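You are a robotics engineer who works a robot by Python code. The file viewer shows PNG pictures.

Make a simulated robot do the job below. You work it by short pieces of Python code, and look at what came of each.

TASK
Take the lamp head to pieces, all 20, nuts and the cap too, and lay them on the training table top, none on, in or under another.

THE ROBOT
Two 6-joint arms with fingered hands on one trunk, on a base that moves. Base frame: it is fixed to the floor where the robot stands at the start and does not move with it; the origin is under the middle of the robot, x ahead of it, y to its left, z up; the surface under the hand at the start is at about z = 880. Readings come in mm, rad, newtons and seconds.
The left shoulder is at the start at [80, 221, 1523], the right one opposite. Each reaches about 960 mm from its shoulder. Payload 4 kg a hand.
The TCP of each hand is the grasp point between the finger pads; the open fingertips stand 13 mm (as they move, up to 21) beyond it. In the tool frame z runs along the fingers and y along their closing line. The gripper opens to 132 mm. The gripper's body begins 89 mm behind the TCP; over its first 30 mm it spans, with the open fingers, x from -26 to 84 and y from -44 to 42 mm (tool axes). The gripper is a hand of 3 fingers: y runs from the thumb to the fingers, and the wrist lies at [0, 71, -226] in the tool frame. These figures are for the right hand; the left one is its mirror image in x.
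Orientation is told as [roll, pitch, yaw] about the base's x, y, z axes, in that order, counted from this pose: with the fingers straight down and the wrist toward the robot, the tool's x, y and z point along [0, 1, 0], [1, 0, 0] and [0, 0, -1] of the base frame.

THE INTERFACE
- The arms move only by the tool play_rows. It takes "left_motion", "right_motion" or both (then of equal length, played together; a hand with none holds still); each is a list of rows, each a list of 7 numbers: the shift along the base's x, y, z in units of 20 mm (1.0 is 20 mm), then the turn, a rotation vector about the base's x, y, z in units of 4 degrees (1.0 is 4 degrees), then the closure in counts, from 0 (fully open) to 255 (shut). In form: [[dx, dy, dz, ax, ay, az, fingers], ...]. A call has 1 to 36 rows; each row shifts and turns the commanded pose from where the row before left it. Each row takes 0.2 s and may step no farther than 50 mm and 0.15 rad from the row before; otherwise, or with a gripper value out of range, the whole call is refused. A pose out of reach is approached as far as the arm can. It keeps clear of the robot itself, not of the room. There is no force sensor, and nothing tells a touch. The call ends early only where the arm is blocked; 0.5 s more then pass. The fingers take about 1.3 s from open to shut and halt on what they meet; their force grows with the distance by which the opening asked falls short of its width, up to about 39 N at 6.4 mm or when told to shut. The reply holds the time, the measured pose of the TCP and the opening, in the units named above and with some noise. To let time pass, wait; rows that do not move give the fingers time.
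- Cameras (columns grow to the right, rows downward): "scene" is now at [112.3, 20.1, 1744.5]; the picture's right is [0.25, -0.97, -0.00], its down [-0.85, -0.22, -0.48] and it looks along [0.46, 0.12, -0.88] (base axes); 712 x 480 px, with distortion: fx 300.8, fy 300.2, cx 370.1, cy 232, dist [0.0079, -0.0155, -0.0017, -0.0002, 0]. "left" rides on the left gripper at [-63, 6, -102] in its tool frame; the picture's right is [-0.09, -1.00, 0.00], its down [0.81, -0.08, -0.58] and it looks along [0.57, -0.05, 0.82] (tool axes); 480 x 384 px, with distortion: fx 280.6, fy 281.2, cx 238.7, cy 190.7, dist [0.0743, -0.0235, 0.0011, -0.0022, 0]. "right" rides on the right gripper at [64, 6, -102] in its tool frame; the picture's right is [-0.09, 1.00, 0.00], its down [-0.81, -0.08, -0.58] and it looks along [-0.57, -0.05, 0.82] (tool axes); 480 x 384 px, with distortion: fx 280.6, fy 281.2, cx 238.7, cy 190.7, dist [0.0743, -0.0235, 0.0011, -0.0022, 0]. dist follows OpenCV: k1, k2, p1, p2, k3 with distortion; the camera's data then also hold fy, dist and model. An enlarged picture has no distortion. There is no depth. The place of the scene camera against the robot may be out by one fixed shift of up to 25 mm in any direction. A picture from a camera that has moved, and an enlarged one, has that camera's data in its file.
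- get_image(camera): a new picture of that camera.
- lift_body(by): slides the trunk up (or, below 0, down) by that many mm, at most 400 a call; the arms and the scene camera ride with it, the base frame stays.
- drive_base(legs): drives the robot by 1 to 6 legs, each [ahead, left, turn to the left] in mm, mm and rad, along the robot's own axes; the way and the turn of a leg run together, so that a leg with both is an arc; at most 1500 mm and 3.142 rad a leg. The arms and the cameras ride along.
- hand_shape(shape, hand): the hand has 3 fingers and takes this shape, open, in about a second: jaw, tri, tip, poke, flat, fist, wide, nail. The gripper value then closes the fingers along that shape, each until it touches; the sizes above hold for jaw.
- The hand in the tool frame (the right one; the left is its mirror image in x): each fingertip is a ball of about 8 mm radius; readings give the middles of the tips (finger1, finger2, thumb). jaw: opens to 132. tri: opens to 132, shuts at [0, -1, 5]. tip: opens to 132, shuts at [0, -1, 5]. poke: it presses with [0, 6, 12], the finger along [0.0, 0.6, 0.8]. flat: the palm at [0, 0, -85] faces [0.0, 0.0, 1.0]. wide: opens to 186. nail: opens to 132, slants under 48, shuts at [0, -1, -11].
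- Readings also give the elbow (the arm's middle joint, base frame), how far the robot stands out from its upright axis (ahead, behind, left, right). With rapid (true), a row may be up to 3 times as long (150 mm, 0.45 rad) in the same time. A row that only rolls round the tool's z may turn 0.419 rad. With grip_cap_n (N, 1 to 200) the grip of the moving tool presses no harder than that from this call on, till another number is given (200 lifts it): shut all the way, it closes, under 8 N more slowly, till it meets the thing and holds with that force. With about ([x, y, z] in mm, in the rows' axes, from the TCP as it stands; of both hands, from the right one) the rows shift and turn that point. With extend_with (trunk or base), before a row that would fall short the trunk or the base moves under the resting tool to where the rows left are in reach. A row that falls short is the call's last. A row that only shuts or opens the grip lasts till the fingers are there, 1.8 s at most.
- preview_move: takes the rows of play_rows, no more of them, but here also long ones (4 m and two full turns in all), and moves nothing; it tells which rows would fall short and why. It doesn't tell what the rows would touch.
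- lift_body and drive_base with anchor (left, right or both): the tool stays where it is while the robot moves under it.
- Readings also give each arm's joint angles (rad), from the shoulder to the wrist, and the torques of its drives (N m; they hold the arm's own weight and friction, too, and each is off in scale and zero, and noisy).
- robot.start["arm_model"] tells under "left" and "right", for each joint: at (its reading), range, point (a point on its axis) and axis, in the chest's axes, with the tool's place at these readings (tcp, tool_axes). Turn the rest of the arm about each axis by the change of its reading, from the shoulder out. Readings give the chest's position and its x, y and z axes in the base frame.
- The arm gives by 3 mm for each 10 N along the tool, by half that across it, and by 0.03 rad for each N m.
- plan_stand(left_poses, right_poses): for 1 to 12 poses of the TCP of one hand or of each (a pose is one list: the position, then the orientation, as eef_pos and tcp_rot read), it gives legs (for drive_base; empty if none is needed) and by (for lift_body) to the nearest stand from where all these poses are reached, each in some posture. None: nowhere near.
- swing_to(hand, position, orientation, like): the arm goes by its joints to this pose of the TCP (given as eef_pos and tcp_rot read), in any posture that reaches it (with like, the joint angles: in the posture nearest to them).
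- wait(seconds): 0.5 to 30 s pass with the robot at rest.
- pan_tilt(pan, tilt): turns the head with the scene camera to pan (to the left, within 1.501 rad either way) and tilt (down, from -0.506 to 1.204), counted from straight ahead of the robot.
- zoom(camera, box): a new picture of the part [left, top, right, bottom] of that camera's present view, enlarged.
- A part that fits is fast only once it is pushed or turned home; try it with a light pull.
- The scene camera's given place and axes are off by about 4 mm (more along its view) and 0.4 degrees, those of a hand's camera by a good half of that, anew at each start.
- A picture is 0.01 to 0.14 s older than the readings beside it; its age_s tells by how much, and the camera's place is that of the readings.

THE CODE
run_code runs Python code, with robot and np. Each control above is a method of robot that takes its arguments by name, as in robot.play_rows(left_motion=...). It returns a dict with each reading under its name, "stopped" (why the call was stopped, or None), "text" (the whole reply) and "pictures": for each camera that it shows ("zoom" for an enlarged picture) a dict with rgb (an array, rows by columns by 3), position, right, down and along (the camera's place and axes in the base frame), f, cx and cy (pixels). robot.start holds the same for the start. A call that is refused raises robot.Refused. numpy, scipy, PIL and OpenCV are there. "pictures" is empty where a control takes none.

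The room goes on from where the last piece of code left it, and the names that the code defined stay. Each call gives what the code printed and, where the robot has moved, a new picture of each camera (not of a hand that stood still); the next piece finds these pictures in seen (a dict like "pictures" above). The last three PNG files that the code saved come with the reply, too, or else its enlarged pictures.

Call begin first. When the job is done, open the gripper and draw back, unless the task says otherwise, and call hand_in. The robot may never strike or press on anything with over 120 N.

Request:
begin()

```text
The code runs in /workdir/runs/start0.
time_s: 0.0
left_eef_pos: [728.1, 221.2, 988.4]
left_tcp_rot: [0.002, -0.5, -0.002]
left_width: 131.6
left_shape: jaw
left_fingertips: [[-11.7, 73.6, 4.7], [11.8, 73.8, 5.2], [-0.2, -74.6, 3.9]]
left_joint angles: [0.0, 0.639, 0.0, 0.983, 0.0, -1.817, -0.002]
left_joint torques: [0.31, 20.58, -0.25, 6.61, -0.09, -0.03, -0.03]
left_elbow: [334.2, 221.6, 1243.7]
right_eef_pos: [661.5, -167.0, 984.6]
right_tcp_rot: [0.0, 0.003, -0.001]
right_width: 131.8
right_shape: jaw
right_fingertips: [[12.3, 73.8, 5.4], [-12.2, 74.1, 4.7], [0.3, -74.8, 4.1]]
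right_joint angles: [-0.082, 0.979, 0.0, 0.312, 0.058, -1.984, 0.086]
right_joint torques: [-0.1, 27.75, -2.53, 5.31, 0.35, -0.34, -0.06]
right_elbow: [412.1, -192.9, 1343.3]
trunk travel left (down, up): [-775.0, 65.0]
robot x, y, heading: [-0.0, 0.4, -0.001]
stands out: [807.0, 290.0, 293.0, 298.0]
chest position: [6.5, -0.1, 1522.7]
chest axes: [[1.0, 0.0, -0.0039], [0.0, 1.0, -0.0002], [0.0039, 0.0002, 1.0]]
head pan, tilt: [0.257, 1.066]
at 0 s; pictures: scene, right, left
```

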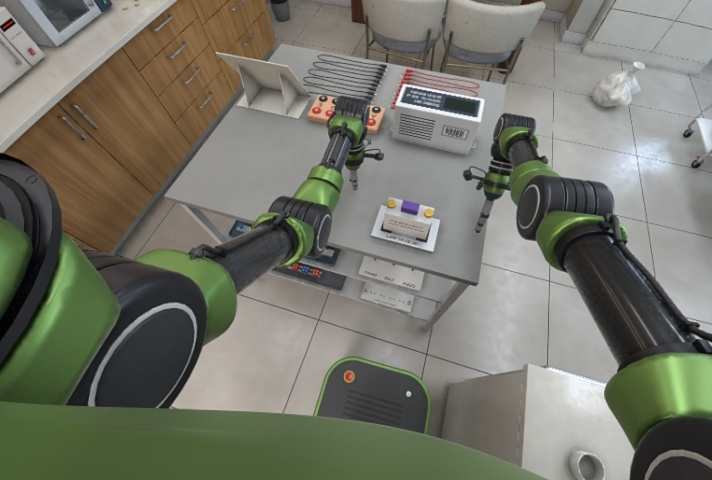

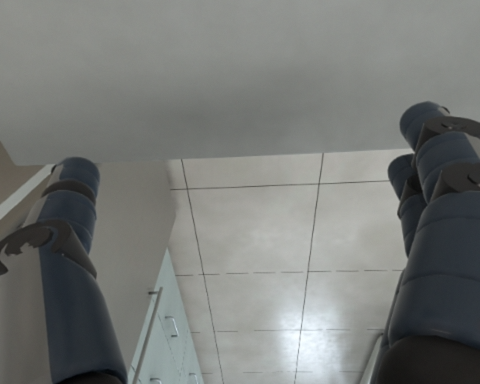

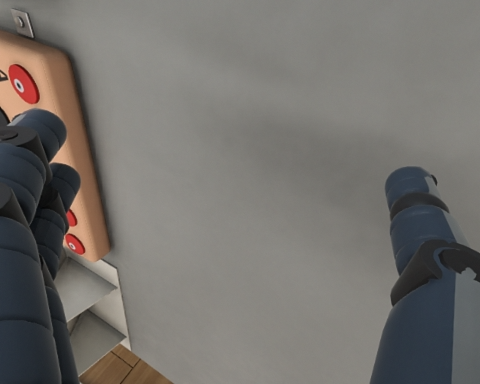

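```python
r=robot.zoom(camera="scene", box=[350,175,460,265])
print(r['text'])
r=robot.zoom(camera="scene", box=[160,30,510,300])
print(robot.start.keys())
print(robot.start['arm_model'])
```

```text
5.33 times; it has an f, cx and cy of its own
dict_keys(['stopped', 'text', 'time_s', 'left_eef_pos', 'left_tcp_rot', 'left_width', 'left_shape', 'left_fingertips', 'left_joint angles', 'left_joint torques', 'left_elbow', 'right_eef_pos', 'right_tcp_rot', 'right_width', 'right_shape', 'right_fingertips', 'right_joint angles', 'right_joint torques', 'right_elbow', 'trunk travel left (down, up)', 'robot x, y, heading', 'stands out', 'chest position', 'chest axes', 'head pan, tilt', 'pictures', 'arm_model'])
{'left': {'at': [-0.00017, 0.63949, 0.0, 0.98227, -0.00017, -1.81689, -0.00087], 'range': [[-1.8675, 1.8675], [-1.15192, 2.16421], [0.0, 0.0], [0.03491, 2.56563], [-2.86234, 2.86234], [-2.00713, 2.00713], [-3.00197, 3.00197]], 'point': [[73.7, 220.6, 104.1], [74.1, 220.6, 0.5], [141.6, 220.6, -89.5], [329.4, 220.6, -276.8], [440.7, 220.6, -308.7], [673.0, 220.5, -295.9], [659.7, 220.6, -364.6]], 'axis': [[-0.0039, -0.0002, 1.0], [-0.0001, -1.0, -0.0002], [0.0, 0.0, 0.0], [-0.0001, -1.0, -0.0002], [-0.9985, 0.0002, -0.0548], [-0.0001, -1.0, -0.0004], [0.1901, -0.0004, 0.9818]], 'slides': [False, False, False, False, False, False, False], 'tcp': [720.7, 220.5, -527.5], 'tool_axes': [[0.001, 1.0, 0.0002], [0.8743, -0.001, 0.4854], [0.4854, -0.0003, -0.8743]]}, 'right': {'at': [-0.08238, 0.97861, 0.0, 0.31172, 0.05742, -1.98409, 0.08639], 'range': [[-1.8675, 1.8675], [-1.15192, 2.16421], [0.0, 0.0], [0.03491, 2.56563], [-2.86234, 2.86234], [-2.00713, 2.00713], [-3.00197, 3.00197]], 'point': [[73.7, -221.1, 104.0], [74.1, -221.1, 0.4], [167.3, -213.4, -62.0], [405.9, -193.7, -176.1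], [500.5, -185.9, -242.5], [723.5, -167.5, -306.0], [678.8, -167.5, -359.9]], 'axis': [[0.0039, 0.0002, -1.0], [0.0822, -0.9966, 0.0002], [0.0, 0.0, 0.0], [0.0822, -0.9966, 0.0002], [0.9587, 0.0791, -0.2731], [0.0665, -0.9963, -0.0551], [-0.6382, 0.0, -0.7699]], 'slides': [False, False, False, False, False, False, False], 'tcp': [654.2, -167.5, -532.1], 'tool_axes': [[-0.0001, 1.0, 0.0001], [1.0, 0.0001, 0.006], [0.006, 0.0001, -1.0]]}}
at 0 s; pictures: 002_zoom.png, 003_zoom.png
```

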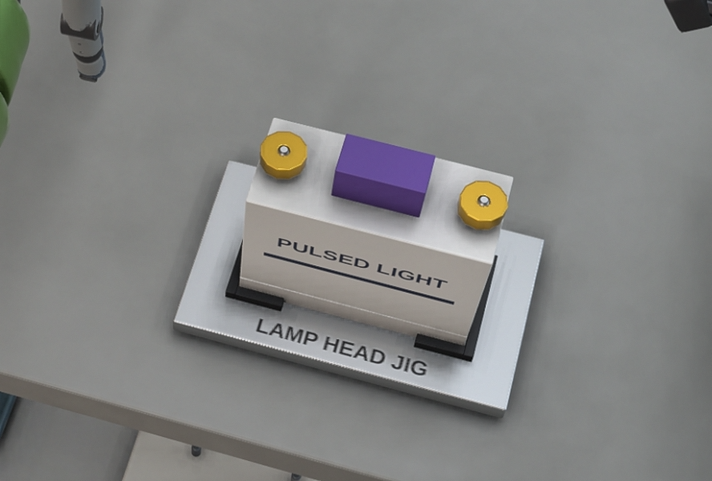

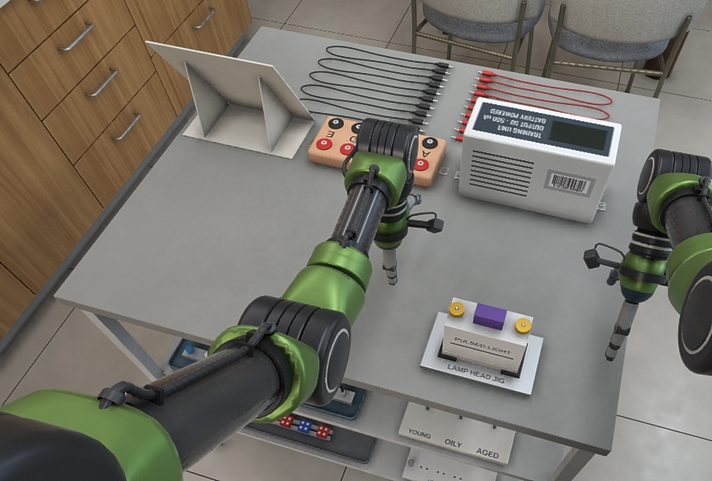

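```python
import cv2, numpy as np, json
from PIL import Image
from scipy.spatial.transform import Rotation as Rot
np.set_printoptions(precision=1, suppress=True, linewidth=160)
R0=np.array([[0,1,0],[1,0,0],[0,0,-1.]]).T
def rpy2R(rpy): return Rot.from_euler('xyz',rpy).as_matrix()@R0
def R2rpy(R): return Rot.from_matrix(R@R0.T).as_euler('xyz')
def camK(p):
    return np.array([[p['f'],0,p['cx']],[0,p.get('fy',p['f']),p['cy']],[0,0,1.]]), np.array(p.get('dist',[0,0,0,0,0]),float)
def camR(p): return np.array([p['right'],p['down'],p['along']],float).T
def ray(p,u,v):
    K,d=camK(p)
    n=cv2.undistortPoints(np.array([[[u,v]]],float),K,d)[0,0]
    w=camR(p)@np.array([n[0],n[1],1.]); return np.array(p['position'],float), w/np.linalg.norm(w)
def onz(p,u,v,z):
    o,w=ray(p,u,v); return o+w*(z-o[2])/w[2]
def proj(p,X):
    K,d=camK(p); X=np.atleast_2d(np.array(X,float))
    Xc=(X-np.array(p['position']))@camR(p)
    return cv2.projectPoints(Xc,np.zeros(3),np.zeros(3),K,d)[0][:,0]
def tri(*obs):
    A=np.zeros((3,3));b=np.zeros(3);rs=[]
    for p,u,v in obs:
        o,w=ray(p,u,v);M=np.eye(3)-np.outer(w,w);A+=M;b+=M@o;rs.append((o,M))
    X=np.linalg.solve(A,b)
    return X,[round(float(np.linalg.norm(M@(X-o))),1) for o,M in rs]
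z1=robot.zoom(camera="scene", box=[350,175,460,265])['pictures']['zoom']
print({k:v for k,v in z1.items() if k!='rgb'})
S=robot.start['pictures']['scene']
print({k:v for k,v in S.items() if k!='rgb'})
for n,(u,v) in dict(tFL=(165,196),tFR=(477,285),tBR=(507,86),tBL=(279,44)).items(): print(n,onz(S,u,v,880))
for n,(u,v) in dict(jFL=(174,328),jFR=(505,416),jBR=(544,243),jBL=(229,165)).items(): print(n,onz(z1,u,v,880))
for z in (940,960,980): print(z,onz(z1,284,150,z),onz(z1,484,201,z))
```

```text
{'position': array([ 112.3,   20.1, 1744.5]), 'right': array([ 0.3, -1. , -0. ]), 'down': array([-0.8, -0.2, -0.5]), 'along': array([ 0.5,  0.1, -0.9]), 'f': 1604.7, 'cx': 169.8, 'cy': 304.3, 'age_s': 0.116}
{'position': array([ 112.3,   20.1, 1744.5]), 'right': array([ 0.3, -1. , -0. ]), 'down': array([-0.8, -0.2, -0.5]), 'along': array([ 0.5,  0.1, -0.9]), 'f': 300.8, 'cx': 370.1, 'cy': 232.0, 'fy': 300.2, 'dist': array([ 0., -0., -0., -0.,  0.]), 'model': 'radial', 'age_s': 0.116}
tFL [525.5 871.5 880. ]
tFR [ 474.7 -214.   880. ]
tBR [1438.3 -260.5  880. ]
tBL [1482.8  846.9  880. ]
jFL [553.7 133.9 880. ]
jFR [546.3 -70.2 880. ]
jBR [670.7 -75.2 880. ]
jBL [677.6 129.6 880. ]
940 [657.2  92.5 940. ] [651.8 -30.1 940. ]
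960 [643.7  90.7 960. ] [638.3 -28.8 960. ]
980 [630.2  88.9 980. ] [624.9 -27.6 980. ]
at 0 s; pictures: 004_zoom.png
```

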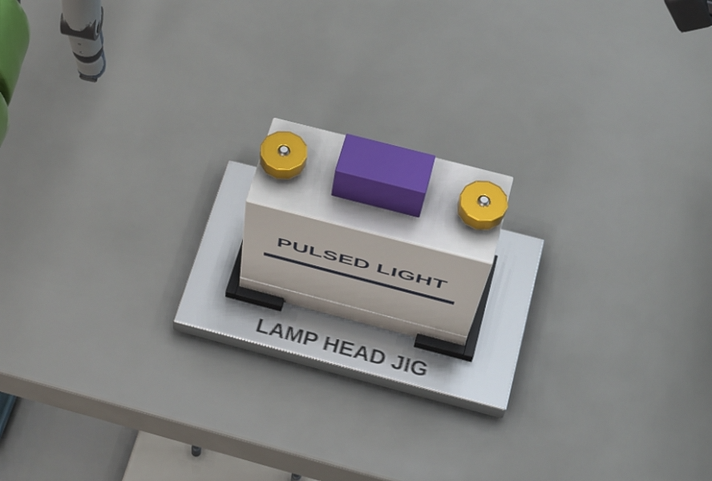

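```python
np.set_printoptions(precision=2, suppress=True, linewidth=160)
from scipy.optimize import least_squares
AM=robot.start['arm_model']
ST={k:v for k,v in robot.start.items()}
def upd(r):
    for k,v in r.items():
        if k not in('pictures',): ST[k]=v
    return r
def fk_chest(h,q):
    m=AM[h]; R=np.eye(3); t=np.zeros(3)
    for i in range(7):
        a=np.array(m['axis'][i],float)
        if np.linalg.norm(a)<.5: continue
        a/=np.linalg.norm(a); p=np.array(m['point'][i],float)
        Ri=Rot.from_rotvec(a*(q[i]-m['at'][i])).as_matrix()
        t=t+R@(p-Ri@p); R=R@Ri
    return R@np.array(m['tcp'])+t, R@np.array(m['tool_axes']).T
def fk(h,q,chest=None):
    c=np.array(ST['chest position']) if chest is None else np.array(chest); C=np.array(ST['chest axes']).T
    p,R=fk_chest(h,q); return c+C@p, C@R
IDX=[0,1,3,4,5,6]
def ik(h,p,R,q0=None,chest=None):
    q0=np.array(ST[h+'_joint angles'] if q0 is None else q0,float)
    rg=np.array(AM[h]['range'])[IDX]
    def f(x):
        q=np.zeros(7);q[IDX]=x;pp,RR=fk(h,q,chest)
        return np.r_[(pp-p)/200,Rot.from_matrix(RR@R.T).as_rotvec()]
    s=least_squares(f,np.clip(q0[IDX],rg[:,0]+1e-3,rg[:,1]-1e-3),bounds=(rg[:,0],rg[:,1]),max_nfev=60)
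    q=np.zeros(7);q[IDX]=s.x
    return q,np.linalg.norm(s.fun)
for h in('left','right'):
    p,R=fk(h,ST[h+'_joint angles']);print(p,R2rpy(R))
for h,P in(('right',[612,-28,1000]),('left',[612,90,1000])):
  for sg in (1,-1):
    q=None
    for yaw in range(0,200,20):
        q,e=ik(h,np.array(P),rpy2R([0,0,np.radians(sg*yaw)]),q)
        print(h,sg*yaw,q,round(e,3))
```

```text
[725.04 220.26 992.31] [-0.  -0.5 -0. ]
[ 658.96 -167.73  988.38] [ 0. -0. -0.]
right 0 [-0.31  0.99  0.    0.3   0.22 -2.01  0.33] 0.07
right 20 [-0.35  1.12  0.    0.03 -0.   -1.89 -0.  ] 0.052
right 40 [-0.39  1.12  0.    0.03 -0.21 -1.87 -0.3 ] 0.063
right 60 [-0.42  1.11  0.    0.03 -0.39 -1.8  -0.59] 0.096
right 80 [-0.45  1.1   0.    0.03 -0.55 -1.7  -0.86] 0.148
right 100 [-0.47  1.1   0.    0.03 -0.67 -1.57 -1.12] 0.214
right 120 [-0.48  1.09  0.    0.03 -0.73 -1.41 -1.39] 0.29
right 140 [-0.48  1.09  0.    0.03 -0.74 -1.23 -1.68] 0.368
right 160 [-0.46  1.09  0.    0.03 -0.64 -1.05 -2.04] 0.439
right 180 [-0.41  1.09  0.    0.03 -0.4  -0.88 -2.52] 0.49
right 0 [-0.31  0.99  0.    0.3   0.22 -2.01  0.33] 0.07
right -20 [-0.28  0.86  0.    0.55  0.43 -2.01  0.7 ] 0.078
right -40 [-0.25  0.66  0.    0.95  0.61 -1.99  1.09] 0.0
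right -60 [-0.23  0.58  0.    1.08  0.69 -1.83  1.4 ] 0.0
right -80 [-0.22  0.5   0.    1.22  0.7  -1.65  1.7 ] 0.0
right -100 [-0.23  0.43  0.    1.33  0.64 -1.47  2.01] 0.0
right -120 [-0.26  0.37  0.    1.42  0.49 -1.29  2.34] 0.0
right -140 [-0.3   0.33  0.    1.48  0.27 -1.17  2.72] 0.0
right -160 [-0.31  0.32  0.    1.5   0.11 -1.11  3.  ] 0.105
right -180 [-0.25  0.29  0.    1.5   0.18 -1.06  3.  ] 0.426
left 0 [-0.21  1.11  0.    0.03  0.14 -1.91  0.21] 0.111
left 20 [-0.18  1.1   0.    0.03  0.34 -1.86  0.5 ] 0.137
left 40 [-0.14  1.1   0.    0.03  0.51 -1.77  0.78] 0.183
left 60 [-0.12  1.09  0.    0.03  0.64 -1.65  1.05] 0.245
left 80 [-0.1   1.08  0.    0.03  0.72 -1.5   1.31] 0.319
left 100 [-0.1   1.08  0.    0.03  0.74 -1.33  1.59] 0.397
left 120 [-0.12  1.08  0.    0.03  0.68 -1.14  1.92] 0.472
left 140 [-0.16  1.08  0.    0.03  0.49 -0.96  2.36] 0.532
left 160 [-0.22  1.09  0.    0.03  0.13 -0.85  2.94] 0.563
left 180 [-0.16  1.08  0.    0.03  0.22 -0.83  3.  ] 0.627
left 0 [-0.21  1.11  0.    0.03  0.14 -1.91  0.21] 0.111
left -20 [-0.25  1.11  0.    0.03 -0.06 -1.92 -0.09] 0.107
left -40 [-0.29  1.11  0.    0.03 -0.27 -1.88 -0.39] 0.125
left -60 [-0.33  1.1   0.    0.03 -0.45 -1.81 -0.68] 0.163
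left -80 [-0.36  1.09  0.    0.03 -0.59 -1.69 -0.95] 0.22
left -100 [-0.38  1.08  0.    0.03 -0.69 -1.56 -1.21] 0.29
left -120 [-0.38  1.08  0.    0.03 -0.74 -1.39 -1.48] 0.367
left -140 [-0.37  1.08  0.    0.03 -0.72 -1.21 -1.79] 0.444
left -160 [-0.34  1.08  0.    0.03 -0.59 -1.03 -2.18] 0.512
left -180 [-0.29  1.09  0.    0.03 -0.29 -0.88 -2.7 ] 0.555
at 0 s; pictures: none, as the robot has not moved
```

```python
def ikm(h,p,R,chest=None,q0=None):
    best=None
    seeds=([q0] if q0 is not None else [])+[[0,.5,0,1.2,.6,-1.6,1.6],[0,.5,0,1.2,-.6,-1.6,-1.6],[0,.7,0,.8,0,-1.8,0]]
    for s in seeds:
        q,e=ik(h,np.array(p,float),R,s,chest)
        if best is None or e<best[1]: best=(q,e)
        if e<1e-3: break
    return best
def yawmap(h,P,chest=None,step=15):
    out=''
    for yaw in range(-180,181,step):
        q,e=ikm(h,P,rpy2R([0,0,np.radians(yaw)]),chest)
        out+=('#' if e<2e-3 else ('0' if yaw==0 else '.'))
    return out
import time
t=time.time()
c0=np.array(ST['chest position'])
for dx,dz in((0,0),(0,60),(100,60),(100,0),(0,-150)):
  for h,P in(('right',[612,-28,1000]),('right',[612,90,1000]),('left',[612,90,1000]),('right',[612,30,900])):
    print(dx,dz,h,P,yawmap(h,P,c0+[dx,0,dz]))
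print(time.time()-t)
```

```text
0 0 right [612, -28, 1000] #.########..0.....#######
0 0 right [612, 90, 1000] ##.########.0.....#######
0 0 left [612, 90, 1000] #######.....0...#######.#
0 0 right [612, 30, 900] ##.######...0.......#####
0 60 right [612, -28, 1000] #.##########0...#########
0 60 right [612, 90, 1000] ##.######...0.......#####
0 60 left [612, 90, 1000] #######################.#
0 60 right [612, 30, 900] ######......0.........###
100 60 right [612, -28, 1000] ##########..0.....#######
100 60 right [612, 90, 1000] ############0.....#######
100 60 left [612, 90, 1000] #######.....0...#######.#
100 60 right [612, 30, 900] ##.#########0....########
100 0 right [612, -28, 1000] ##.######...0......######
100 0 right [612, 90, 1000] ##.#######..0......######
100 0 left [612, 90, 1000] ######......0....######.#
100 0 right [612, 30, 900] ##.##########....########
0 -150 right [612, -28, 1000] #.######....0.......#####
0 -150 right [612, 90, 1000] ##.######...0.......#####
0 -150 left [612, 90, 1000] #####.......0.....#####.#
0 -150 right [612, 30, 900] ##.#######..0......######
39.58856391906738
at 0 s; pictures: none, as the robot has not moved
```

```python
GR={'left':0,'right':0}
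def pos(h): return np.array(ST[h+'_eef_pos'],float)
def rot(h): return rpy2R(ST[h+'_tcp_rot'])
def D(yaw,pitch=0,roll=0):
    # yaw about vertical (deg) applied last
    return rpy2R(np.radians([roll,pitch,yaw]))
CMD={h:[pos(h),rot(h)] for h in('left','right')}
PIC={}
def stat(h=None):
    for k in ([h] if h else ['left','right']):
        print(k,pos(k),np.degrees(ST[k+'_tcp_rot']).round(1),'w',ST[k+'_width'],'q',np.array(ST[k+'_joint angles']),'cmd-err',(pos(k)-CMD[k][0]).round(1),'t',ST['time_s'])
def mkrows(p0,Ra,p1,Rb,g,step=25,astep=7,n=None):
    rv=Rot.from_matrix(Rb@Ra.T).as_rotvec(); d=np.array(p1,float)-p0
    if n is None: n=max(1,int(np.ceil(max(np.linalg.norm(d)/step,np.degrees(np.linalg.norm(rv))/astep)-1e-6)))
    return [list(d/n/20)+list(np.degrees(rv)/n/4)+[int(g)] for _ in range(n)]
def play(h,rows,**kw):
    r=None
    for i in range(0,len(rows),36):
        ch=[[float(x) for x in rw[:6]]+[int(rw[6])] for rw in rows[i:i+36]]
        r=upd(robot.play_rows(**{h+'_motion':ch},**kw)); PIC.update(r['pictures'])
        for rw in ch:
            CMD[h][0]=CMD[h][0]+np.array(rw[:3])*20
            CMD[h][1]=Rot.from_rotvec(np.radians(np.array(rw[3:6])*4)).as_matrix()@CMD[h][1]
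        GR[h]=ch[-1][6]
        if r['stopped']:
            print('STOPPED',r['stopped']); CMD[h]=[pos(h),rot(h)]
            raise RuntimeError('stopped: '+r['text'][:600])
    return r
def mv(h,p=None,R=None,g=None,step=25,astep=7,n=None,**kw):
    p=CMD[h][0] if p is None else np.array(p,float); R=CMD[h][1] if R is None else R; g=GR[h] if g is None else g
    return play(h,mkrows(CMD[h][0],CMD[h][1],p,R,g,step,astep,n),**kw)
def path(h,wps,**kw):
    rows=[];p0,Ra=CMD[h];g=GR[h]
    for w in wps:
        p=np.array(w.get('p',p0),float);R=w.get('R',Ra);g=w.get('g',g)
        rows+=mkrows(p0,Ra,p,R,g,w.get('step',25),w.get('astep',7),w.get('n'));p0,Ra=p,R
    return play(h,rows,**kw)
def rel(h,d,**kw): return mv(h,CMD[h][0]+np.array(d,float),**kw)
def grip(h,g,**kw): return play(h,[[0]*6+[g]],**kw)
def prev(h,p,R):
    return robot.preview_move(**{h+'_motion':[[float(x) for x in r] for r in mkrows(CMD[h][0],CMD[h][1],p,R,GR[h],45,8)]})['text']
def img(c):
    r=robot.get_image(camera=c); PIC[c]=r['pictures'][c]; return PIC[c]
def zoom(c,box): return robot.zoom(camera=c,box=[int(b) for b in box])['pictures']['zoom']
def save(a,name,s=1):
    a=a['rgb'] if isinstance(a,dict) else a
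    im=Image.fromarray(np.asarray(a,np.uint8))
    if s!=1: im=im.resize((int(im.width*s),int(im.height*s)),Image.BICUBIC)
    im.save(name+'.png')
print(prev('right',[661,-167,1100],D(-90)))
r=path('right',[dict(p=[655,-167,1020],R=D(-20)),dict(p=[640,-140,1110],R=D(-90,0))]) if False else None
```

```text
right hand would fall short: row 2, 3, 4, 5, 6, 7, 8, 9, 10, 11, 12 (row 2: joint 3 at its end (1 is at the shoulder); short by 11.0 mm and 0.14 rad; another posture of the arm reaches the last pose; with extend_with the robot looks for a place from which the rows are in reach)
right fingertips at the last pose, as now bent (base frame): [[670.0, -242.0, 1098.0], [646.0, -242.0, 1098.0], [658.0, -93.0, 1098.0]]
at 0 s; pictures: scene
```

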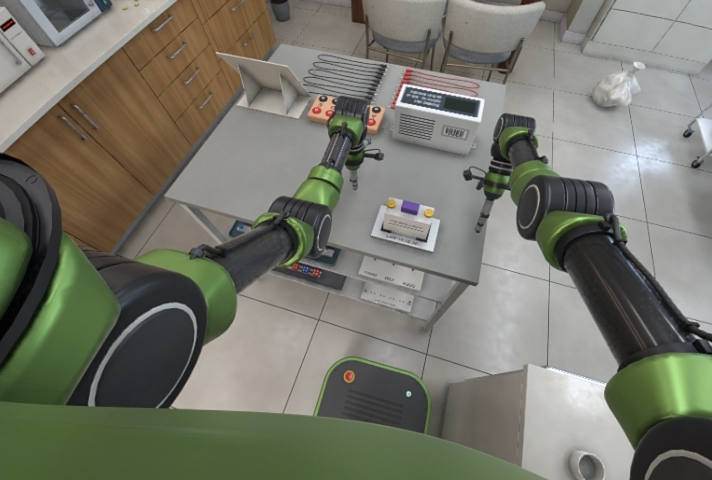

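```python
_M={}
for h in AM:
    m=AM[h]; ax=np.array(m['axis'],float)[IDX]; ax/=np.linalg.norm(ax,axis=1)[:,None]
    _M[h]=(ax,np.array(m['point'],float)[IDX],np.array(m['at'])[IDX],np.array(m['range'])[IDX],np.array(m['tcp']),np.array(m['tool_axes']).T)
def _fkj(h,x):
    ax,pt,at,rg,tcp,TA=_M[h];R=np.eye(3);t=np.zeros(3);A=np.zeros((6,3));P=np.zeros((6,3))
    for i in range(6):
        A[i]=R@ax[i];P[i]=R@pt[i]+t
        Ri=cv2.Rodrigues(ax[i]*(x[i]-at[i]))[0]
        t=t+R@(pt[i]-Ri@pt[i]);R=R@Ri
    p=R@tcp+t
    return p,R@TA,np.vstack([np.cross(A,p-P).T/200,A.T])
def ik(h,p,R,q0=None,chest=None):
    c=np.array(ST['chest position']) if chest is None else np.array(chest); C=np.array(ST['chest axes']).T
    pc=C.T@(np.array(p,float)-c);Rc=C.T@R
    x=np.array(ST[h+'_joint angles'] if q0 is None else q0,float)[IDX];rg=_M[h][3]
    for it in range(40):
        pp,RR,J=_fkj(h,x);e=np.r_[(pc-pp)/200,cv2.Rodrigues(Rc@RR.T)[0].ravel()]
        if np.linalg.norm(e)<5e-4:break
        dx=J.T@np.linalg.solve(J@J.T+1e-4*np.eye(6),e);dx*=min(1,.4/np.abs(dx).max())
        x=x+dx
    q=np.zeros(7);q[IDX]=x
    viol=np.maximum(0,np.maximum(rg[:,0]-x,x-rg[:,1])).max()
    return q,np.linalg.norm(e)+viol
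def chk(h,wps,chest=None,verbose=True,start=None):
    p0,Ra=CMD[h] if start is None else start[:2];q=ST[h+'_joint angles'] if start is None else start[2];ok=True
    for w in wps:
        p=np.array(w.get('p',p0),float);R=w.get('R',Ra)
        rv=Rot.from_matrix(R@Ra.T).as_rotvec();n=max(1,int(max(np.linalg.norm(p-p0)/40,np.linalg.norm(rv)/.15)+1));worst=0
        for i in range(1,n+1):
            q,e=ik(h,p0+(p-p0)*i/n,Rot.from_rotvec(rv*i/n).as_matrix()@Ra,q,chest);worst=max(worst,e)
        if worst>2e-3: ok=False
        if verbose or worst>2e-3: print('chk',p,q,round(worst,3))
        p0,Ra=p,R
    return ok
chk('right',[dict(p=[650,-167,990],R=D(-90)),dict(p=[640,-167,1110]),dict(p=[620,0,1110])])
chk('left',[dict(p=[700,260,1000],R=D(90,-15)),dict(p=[650,300,1110],R=D(90))])
t=time.time()
for dx,dz in((0,0),(0,60),(-60,60),(0,-150)):
  for h,P in(('right',[612,-28,1000]),('right',[612,90,1000]),('left',[612,90,1000]),('right',[612,30,900])):
    print(dx,dz,h,P,yawmap(h,P,c0+[dx,0,dz]))
print(time.time()-t)
```

```text
chk [ 650. -167.  990.] [ 0.03  1.41  0.   -0.7   0.9  -0.96  0.91] 0.737
chk [ 640. -167. 1110.] [ 0.03  1.73  0.   -1.01  0.89 -0.97  0.92] 1.049
chk [ 620.    0. 1110.] [-0.27  1.73  0.   -1.01  1.03 -0.81  1.06] 1.076
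chk [ 700.  260. 1000.] [ 0.08  0.73  0.    0.85  0.44 -1.62  1.5 ] 0.0
chk [ 650.  300. 1110.] [ 0.26  0.65  0.    1.3   0.76 -2.02  1.63] 0.01
0 0 right [612, -28, 1000] #.########..0.....#######
0 0 right [612, 90, 1000] ##.########.0.....#######
0 0 left [612, 90, 1000] #######.....0...#######.#
0 0 right [612, 30, 900] ##.######...0.......#####
0 60 right [612, -28, 1000] #.##########0...#########
0 60 right [612, 90, 1000] ##.######...0.......#####
0 60 left [612, 90, 1000] #######################.#
0 60 right [612, 30, 900] ######......0.........###
-60 60 right [612, -28, 1000] #.######....0.......#####
-60 60 right [612, 90, 1000] ##.###......0..........##
-60 60 left [612, 90, 1000] #######.....0....######.#
-60 60 right [612, 30, 900] ............0............
0 -150 right [612, -28, 1000] #.######....0.......#####
0 -150 right [612, 90, 1000] ##.######...0.......#####
0 -150 left [612, 90, 1000] #####.......0.....#####.#
0 -150 right [612, 30, 900] ##.#######..0......######
10.948015689849854
at 0 s; pictures: none, as the robot has not moved
```

```python
P=[650,-200,1060];q1,e=ikm('right',P,D(-90));print(q1,e)
q0=np.array(ST['right_joint angles'])
for s in np.linspace(0,1,6):
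    p,R=fk('right',q0+(q1-q0)*s);print(p,np.degrees(R2rpy(R)))
```

```text
[ 0.09  0.56  0.    1.29  0.73 -1.84  1.69] 2.404187923262345e-07
[ 658.96 -167.73  988.38] [ 0.04 -0.16 -0.01]
[ 683.09 -182.88  991.75] [ -1.86  -6.63 -18.55]
[ 692.84 -196.62 1001.68] [ -0.88 -10.2  -37.62]
[ 689.21 -205.44 1016.4 ] [  1.07 -10.   -56.51]
[ 674.23 -206.89 1035.57] [  1.88  -6.23 -74.17]
[ 650.01 -200.   1059.99] [  0.  -0. -90.]
at 0 s; pictures: none, as the robot has not moved
```

```python
def swing(h,p,R,like=None):
    kw={} if like is None else dict(like=[float(x) for x in like])
    r=upd(robot.swing_to(hand=h,position=[float(x) for x in p],orientation=[float(x) for x in R2rpy(R)],**kw))
    CMD[h]=[np.array(p,float),R]
    if r['stopped']: print('STOPPED',r['stopped']);CMD[h]=[pos(h),rot(h)]
    return r
r=swing('right',P,D(-90),q1);stat('right')
path('left',[dict(p=[700,300,1000],R=D(90,-15)),dict(p=[660,380,1080],R=D(90))]);stat('left')
w=[dict(p=[650,-150,1100]),dict(p=[640,30,1100])]
if chk('right',w): r=path('right',w);stat();print(r['text'])
```

```text
right [ 652.8 -199.5 1058.8] [  0.1  -0.1 -89.9] w 131.8 q [ 0.09  0.56  0.    1.31  0.73 -1.85  1.69] cmd-err [ 2.8  0.5 -1.2] t 2.6
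left [ 658.2  379.7 1082.3] [-0.3  0.1 90.1] w 131.6 q [ 0.38  0.72  0.    1.1   0.72 -1.99  1.43] cmd-err [-1.8 -0.3  2.3] t 7.6
chk [ 650. -150. 1100.] [-0.    0.59  0.    1.37  0.74 -1.86  1.83] 0.0
chk [ 640.   30. 1100.] [-0.31  0.64  0.    1.28  0.66 -1.65  2.03] 0.0
left [ 657.   380.8 1080.5] [-0.3  0.1 90.1] w 131.6 q [ 0.38  0.71  0.    1.1   0.72 -1.99  1.43] cmd-err [-3.   0.8  0.5] t 11.2
right [ 641.6   30.5 1099.6] [  0.1   0.  -89.7] w 131.8 q [-0.31  0.63  0.    1.31  0.66 -1.66  2.03] cmd-err [ 1.6  0.5 -0.4] t 11.2
time_s: 11.2
left_eef_pos: [657.0, 380.8, 1080.5]
left_tcp_rot: [-0.006, 0.001, 1.572]
left_width: 131.6
left_shape: jaw
left_fingertips: [[-11.7, 73.6, 4.7], [11.8, 73.8, 5.2], [-0.2, -74.6, 3.9]]
left_joint angles: [0.38, 0.714, 0.0, 1.1, 0.716, -1.991, 1.433]
left_joint torques: [0.41, 20.96, -0.31, 6.76, 0.38, -0.08, 0.0]
left_elbow: [336.5, 323.1, 1263.3]
right_eef_pos: [641.6, 30.5, 1099.6]
right_tcp_rot: [0.001, 0.0, -1.566]
right_width: 131.8
right_shape: jaw
right_fingertips: [[12.3, 73.8, 5.4], [-12.2, 74.1, 4.7], [0.3, -74.8, 4.1]]
right_joint angles: [-0.311, 0.628, 0.0, 1.307, 0.661, -1.658, 2.032]
right_joint torques: [0.48, 23.9, -2.63, 6.7, 0.71, 0.32, -0.01]
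right_elbow: [320.1, -144.2, 1242.7]
right joints allow a turn about the tool's z of: [0.873, -0.698]
trunk travel left (down, up): [-775.0, 65.0]
robot x, y, heading: [-0.0, 0.4, -0.001]
stands out: [746.0, 290.0, 510.0, 309.0]
chest position: [3.7, 1.8, 1523.0]
chest axes: [[1.0, 0.0, -0.0035], [0.0, 1.0, -0.0011], [0.0035, 0.0011, 1.0]]
head pan, tilt: [0.257, 1.066]
at 11 s; pictures: scene, right, left
```

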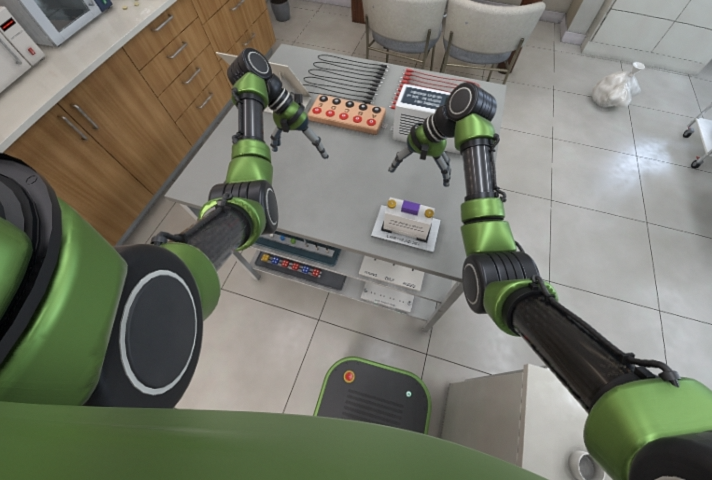

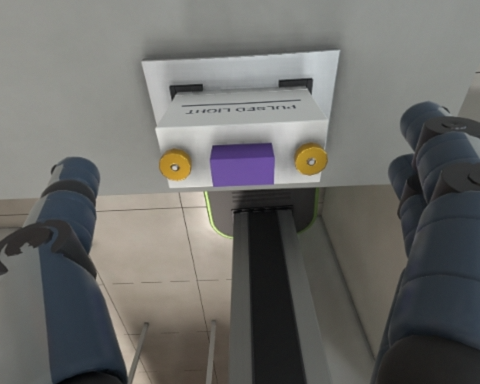

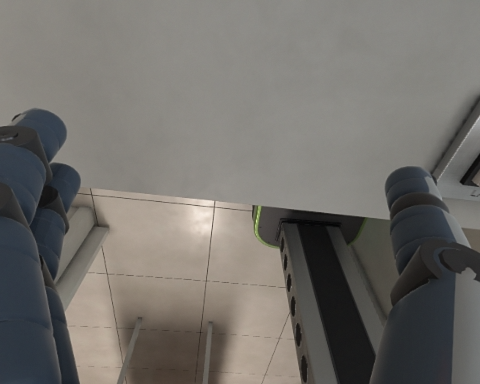

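```python
V=[]
for P in ([640,30,1100],[570,30,1090],[620,-50,1080],[620,110,1080]):
    mv('right',P);robot.wait(seconds=.5);V.append(img('right'));stat('right')
W=np.vstack([np.hstack([V[0]['rgb'],V[1]['rgb']]),np.hstack([V[2]['rgb'],V[3]['rgb']])])
save(W,'a',1.5)
def yellow(p,minA=60):
    hsv=cv2.cvtColor(p['rgb'],cv2.COLOR_RGB2HSV);m=((hsv[...,0]>12)&(hsv[...,0]<32)&(hsv[...,1]>140)&(hsv[...,2]>80)).astype(np.uint8)
    cs,_=cv2.findContours(m,cv2.RETR_EXTERNAL,cv2.CHAIN_APPROX_NONE);o=[]
    for c in cs:
        if cv2.contourArea(c)>minA:
            M=cv2.moments(c);o.append((round(M['m10']/M['m00'],1),round(M['m01']/M['m00'],1),cv2.boundingRect(c)))
    return sorted(o)
for v in V: print(v['position'],yellow(v))
```

```text
right [ 641.5   30.3 1099.4] [  0.1  -0.1 -89.7] w 131.8 q [-0.31  0.63  0.    1.31  0.66 -1.66  2.03] cmd-err [ 1.5  0.3 -0.6] t 11.4
right [ 570.2   30.7 1090.5] [  0.2   0.  -89.7] w 131.8 q [-0.35  0.44  0.    1.59  0.65 -1.71  2.12] cmd-err [0.2 0.7 0.5] t 13.1
right [ 618.8  -48.5 1078.4] [  0.1   0.  -89.7] w 131.8 q [-0.18  0.5   0.    1.46  0.7  -1.75  1.96] cmd-err [-1.2  1.5 -1.6] t 15.0
right [ 618.   112.4 1081. ] [  0.1  -0.1 -89.7] w 131.8 q [-0.45  0.65  0.    1.22  0.62 -1.52  2.1 ] cmd-err [-2.   2.4  1. ] t 17.5
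[ 705.2   24.6 1202.7] [(174.5, 164.2, (159, 149, 31, 31)), (309.9, 158.4, (295, 143, 32, 31))]
[ 634.   25. 1193.] [(145.8, 76.0, (125, 56, 42, 42)), (320.5, 67.2, (300, 46, 42, 44))]
[ 683.1  -54.6 1181.8] [(46.2, 156.6, (29, 143, 41, 34)), (205.6, 154.7, (188, 137, 35, 36))]
[ 681.7  105.6 1184.2] [(276.1, 141.0, (259, 123, 36, 36))]
at 18 s; pictures: scene, right, a.png
```

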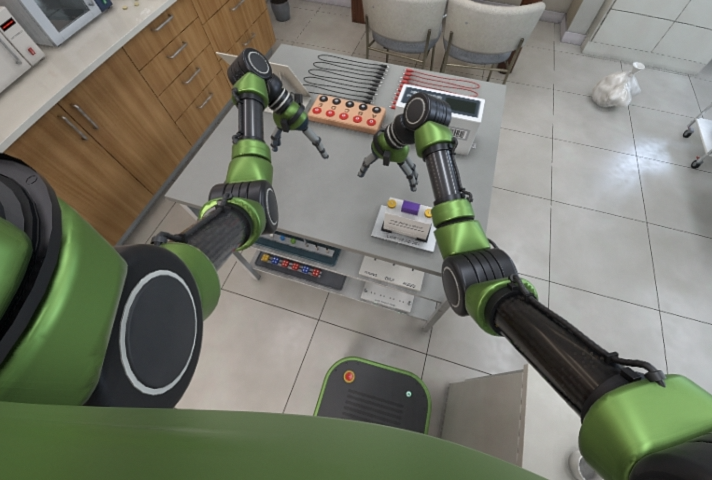

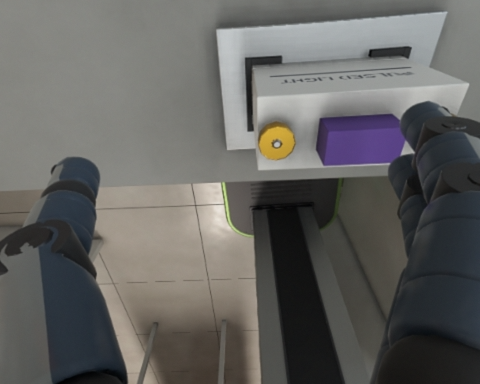

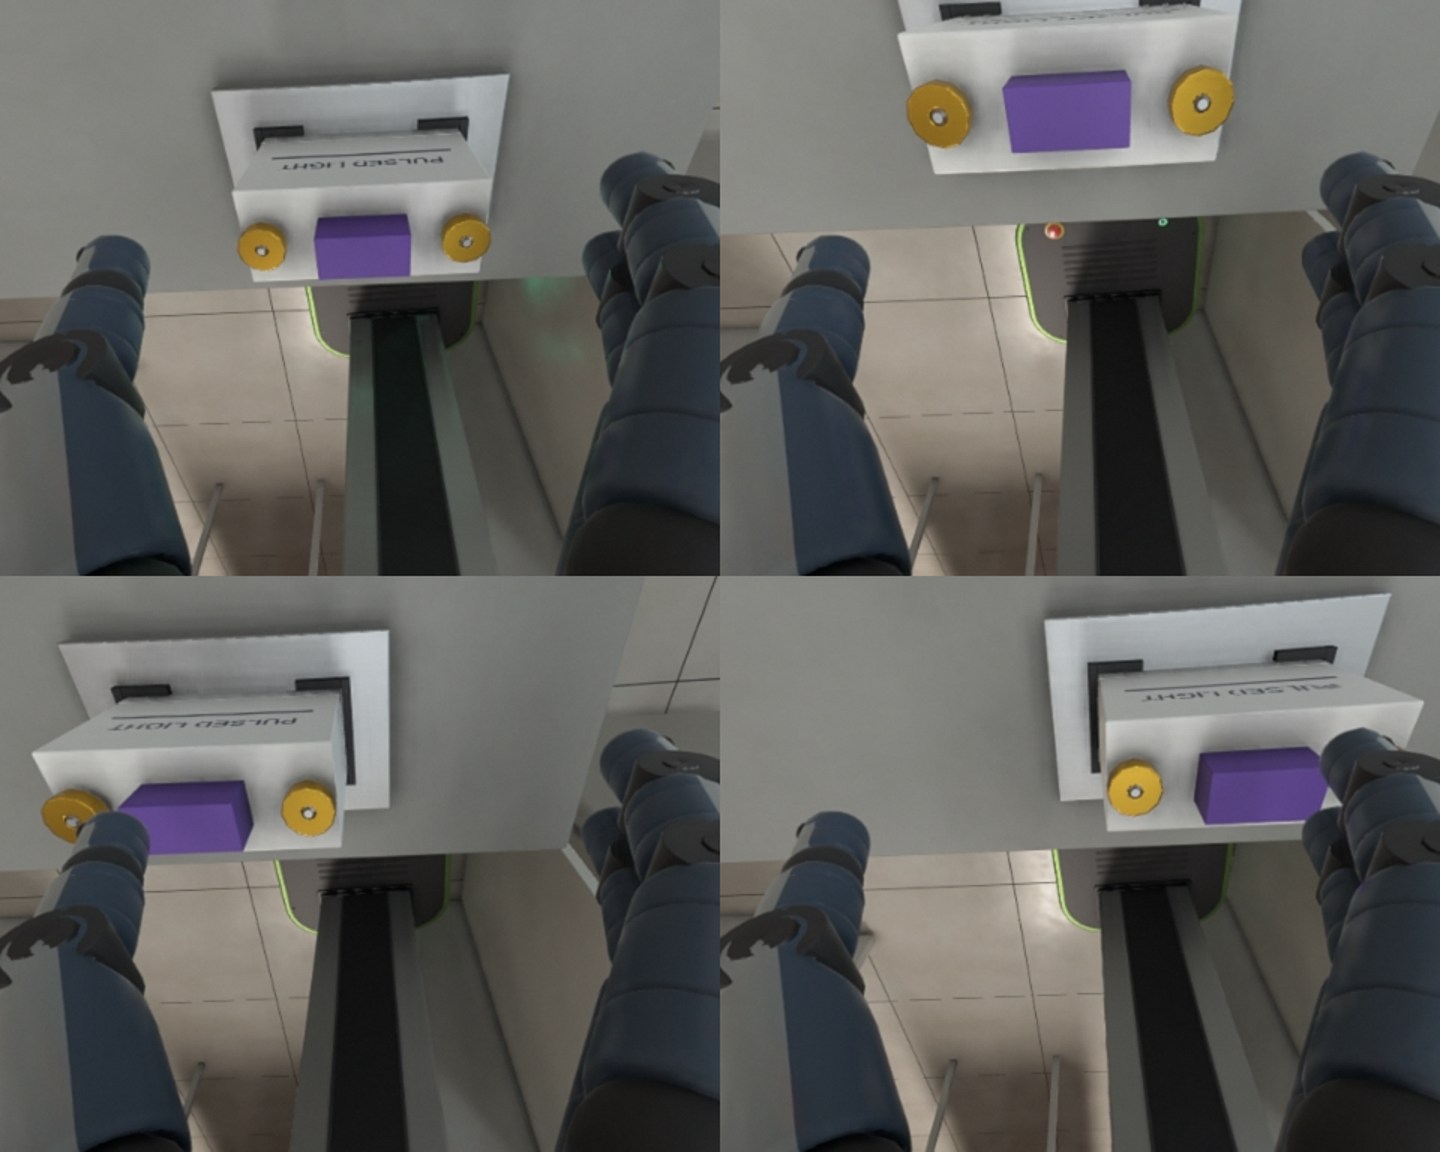

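```python
def mos(V,*pts,s=1.5):
    o=[]
    for x,y in pts:
        i=int(x//(480*s))+2*int(y//(384*s)); o.append((V[i],(x%(480*s)+.5)/s-.5,(y%(384*s)+.5)/s-.5))
    return tri(*o)
print('studL',mos(V,(261,251),(938,117),(71,822),(1135,792)))
print('studR',mos(V,(466,241),(1202,103),(309,814)))
print('hous far L',mos(V,(233,191),(898,33),(33,753),(1105,721)))
print('hous far R',mos(V,(491,177),(1235,15),(332,741),(1422,701)))
print('hous near L',mos(V,(254,281),(935,174),(1108,830)))
print('hous near R',mos(V,(479,272),(1216,160),(341,846)))
print('cap far L',mos(V,(314,236),(1004,86),(1209,767)))
print('cap far R',mos(V,(410,231),(1130,80),(249,800)))
print('cap near L',mos(V,(319,278),(1012,152),(1206,822)))
print('cap near R',mos(V,(409,275),(1129,147),(247,850)))
print('jig far L',mos(V,(213,91),(60,645),(1045,620)))
print('jig far R',mos(V,(509,74),(389,631),(1390,594)))
print('black far L',mos(V,(254,129),(111,687),(1087,663)))
print('black far R',mos(V,(468,118),(349,678),(1337,647)))
for n,(u,v) in dict(studL=(284,150),studR=(484,201)).items(): print(n,onz(z1,u,v,995))
```

```text
studL (array([ 594.97,   86.99, 1005.8 ]), [0.6, 0.4, 0.2, 0.5])
studR (array([ 590.01,  -22.84, 1004.11]), [0.8, 0.2, 0.7])
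hous far L (array([623.67,  98.33, 990.85]), [0.7, 0.4, 0.2, 0.3])
hous far R (array([618.46, -36.78, 990.67]), [1.1, 0.8, 0.0, 0.9])
hous near L (array([567.06, 100.19, 991.98]), [0.7, 0.9, 0.4])
hous near R (array([561.28, -34.71, 991.1 ]), [0.4, 0.4, 0.4])
cap far L (array([ 605.58,   56.13, 1012.2 ]), [0.2, 0.6, 0.7])
cap far R (array([ 599.17,    5.83, 1001.97]), [0.9, 2.1, 1.9])
cap near L (array([ 581.99,   56.67, 1016.81]), [0.7, 0.9, 0.5])
cap near R (array([ 577.41,    8.38, 1012.53]), [0.1, 0.3, 0.4])
jig far L (array([655.19, 127.15, 890.57]), [0.7, 0.4, 0.4])
jig far R (array([648.05, -70.15, 892.45]), [0.7, 0.4, 0.3])
black far L (array([631.27, 103.94, 897.63]), [0.5, 0.3, 0.3])
black far R (array([625.65, -43.8 , 900.23]), [0.6, 0.2, 0.7])
studL [619.99  87.53 995.  ]
studR [614.88 -26.63 995.  ]
at 18 s; pictures: none, as the robot has not moved
```

```python
def reachmap(h,R,z,seed,chest=None):
    ys=list(range(700,-201,-50))
    print(h,z,'y from 700 to -200')
    for x in range(850,499,-50):
        s=''
        for y in ys:
            q,e=ik(h,[x,y,z],R,seed,chest); s+='#' if e<2e-3 else '.'
        print(x,s)
qp=[0,.5,0,1.3,-.3,-1.2,-2.6]
reachmap('right',D(180),890,qp)
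reachmap('left',D(180),890,[0,.5,0,1.3,-.3,-1.2,-2.6])
reachmap('left',D(180),890,[0,.5,0,1.3,.3,-1.2,2.6])
for z in (900,1000,1100,1200):
  print(z,ik('right',[592,32,z],D(177.5),qp),ik('left',[592,32,z],D(177.5),[0,.5,0,1.3,.3,-1.2,2.6]))
```

```text
right 890 y from 700 to -200
850 ...................
800 ...................
750 ...................
700 ..............####.
650 ............######.
600 ...........#######.
550 ..........########.
500 .........#########.
left 890 y from 700 to -200
850 ...................
800 ...................
750 ...................
700 ...........####....
650 ...........######..
600 ...........#######.
550 ...........########
500 ...........########
left 890 y from 700 to -200
850 ...................
800 ...................
750 ...................
700 .....####..........
650 ....#####..........
600 ..#######..........
550 .########..........
500 #########..........
900 (array([-0.52,  0.37,  0.  ,  1.13, -0.44, -0.94, -2.41]), np.float64(3.50580380833982e-06)) (array([-0.4 ,  0.28,  0.  ,  1.27, -0.29, -0.9 ,  3.6 ]), np.float64(0.6015373340581481))
1000 (array([-0.52,  0.36,  0.  ,  1.44, -0.38, -1.21, -2.55]), np.float64(6.730381151070545e-07)) (array([-0.4 ,  0.28,  0.  ,  1.56, -0.25, -1.18,  3.51]), np.float64(0.5126319153754751))
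1100 (array([-0.52,  0.43,  0.  ,  1.63, -0.35, -1.45, -2.64]), np.float64(2.699329719299684e-06)) (array([-0.4 ,  0.36,  0.  ,  1.75, -0.23, -1.44,  3.45]), np.float64(0.4475409798552894))
1200 (array([-0.52,  0.56,  0.  ,  1.75, -0.35, -1.68, -2.73]), np.float64(2.3067365989902164e-05)) (array([-0.4 ,  0.49,  0.  ,  1.86, -0.23, -1.69,  3.39]), np.float64(0.39055239010887505))
at 18 s; pictures: none, as the robot has not moved
```

```python
mv('right',[640,-60,1170])
P=[620,-20,1180];q1,e=ik('right',P,D(170),qp);print(q1,e)
q0=np.array(ST['right_joint angles'])
for s in np.linspace(0,1,9):
    p,R=fk('right',q0+(q1-q0)*s);print(p,np.degrees(R2rpy(R)))
```

```text
[-0.42  0.54  0.    1.71 -0.37 -1.63 -2.68] 1.2926793494350828e-06
[ 636.4   -58.13 1175.15] [  0.39   0.09 -89.85]
[ 695.14  -53.54 1182.7 ] [ 22.31 -11.25 -68.  ]
[ 736.25  -29.53 1208.5 ] [ 35.88 -30.67 -47.18]
[ 749.28    9.16 1235.37] [ 35.84 -52.71 -20.14]
[ 734.01   49.61 1247.39] [  1.88 -66.21  37.28]
[ 699.8    75.13 1237.67] [-34.86 -54.    97.49]
[ 661.23   72.31 1212.03] [-36.06 -31.77 125.86]
[ 632.     37.57 1186.57] [-22.57 -11.75 147.32]
[ 620.01  -20.   1180.  ] [ -0.   0. 170.]
at 20 s; pictures: scene, right
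```

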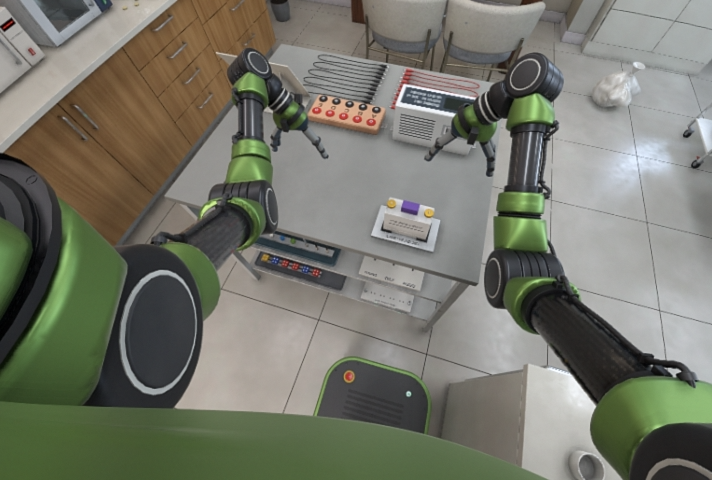

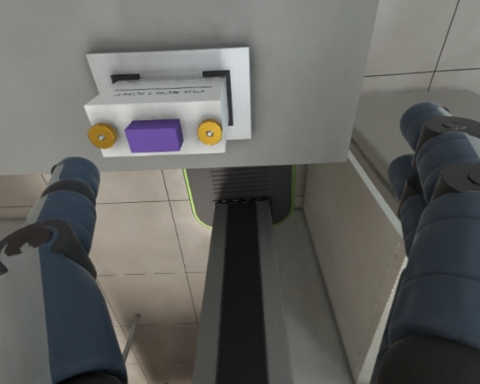

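```python
swing('right',P,D(170),q1);stat('right')
V2=[]
for P in ([592,32,1100],[592,-40,1060],[560,10,1060],[592,32,1050]):
    mv('right',P,D(177.5));robot.wait(seconds=.5);V2.append(img('right'));stat('right')
def mosaic(V,name='a'):
    V=list(V)+[V[-1]]*(4-len(V))
    save(np.vstack([np.hstack([V[0]['rgb'],V[1]['rgb']]),np.hstack([V[2]['rgb'],V[3]['rgb']])]),name,1.5)
mosaic(V2)
```

```text
right [ 618.7  -18.9 1179.8] [ -0.1  -0.1 169.9] w 131.8 q [-0.43  0.53  0.    1.73 -0.37 -1.65 -2.69] cmd-err [-1.3  1.1 -0.2] t 26.2
right [ 593.1   33.4 1101.5] [  0.    0.1 177.6] w 131.8 q [-0.53  0.42  0.    1.65 -0.36 -1.46 -2.64] cmd-err [1.1 1.4 1.5] t 27.5
right [ 592.   -41.  1060.3] [ -0.3  -0.2 177.6] w 131.8 q [-0.39  0.3   0.    1.71 -0.28 -1.37 -2.74] cmd-err [ 0.  -1.   0.3] t 29.4
right [ 560.5   10.8 1060.5] [ -0.2  -0.1 177.5] w 131.8 q [-0.52  0.29  0.    1.73 -0.35 -1.41 -2.63] cmd-err [0.5 0.8 0.5] t 30.9
right [ 591.7   30.7 1049.1] [ -0.2  -0.2 177.6] w 131.8 q [-0.53  0.38  0.    1.57 -0.36 -1.34 -2.6 ] cmd-err [-0.3 -1.3 -0.9] t 32.4
at 33 s; pictures: scene, right, a.png
```

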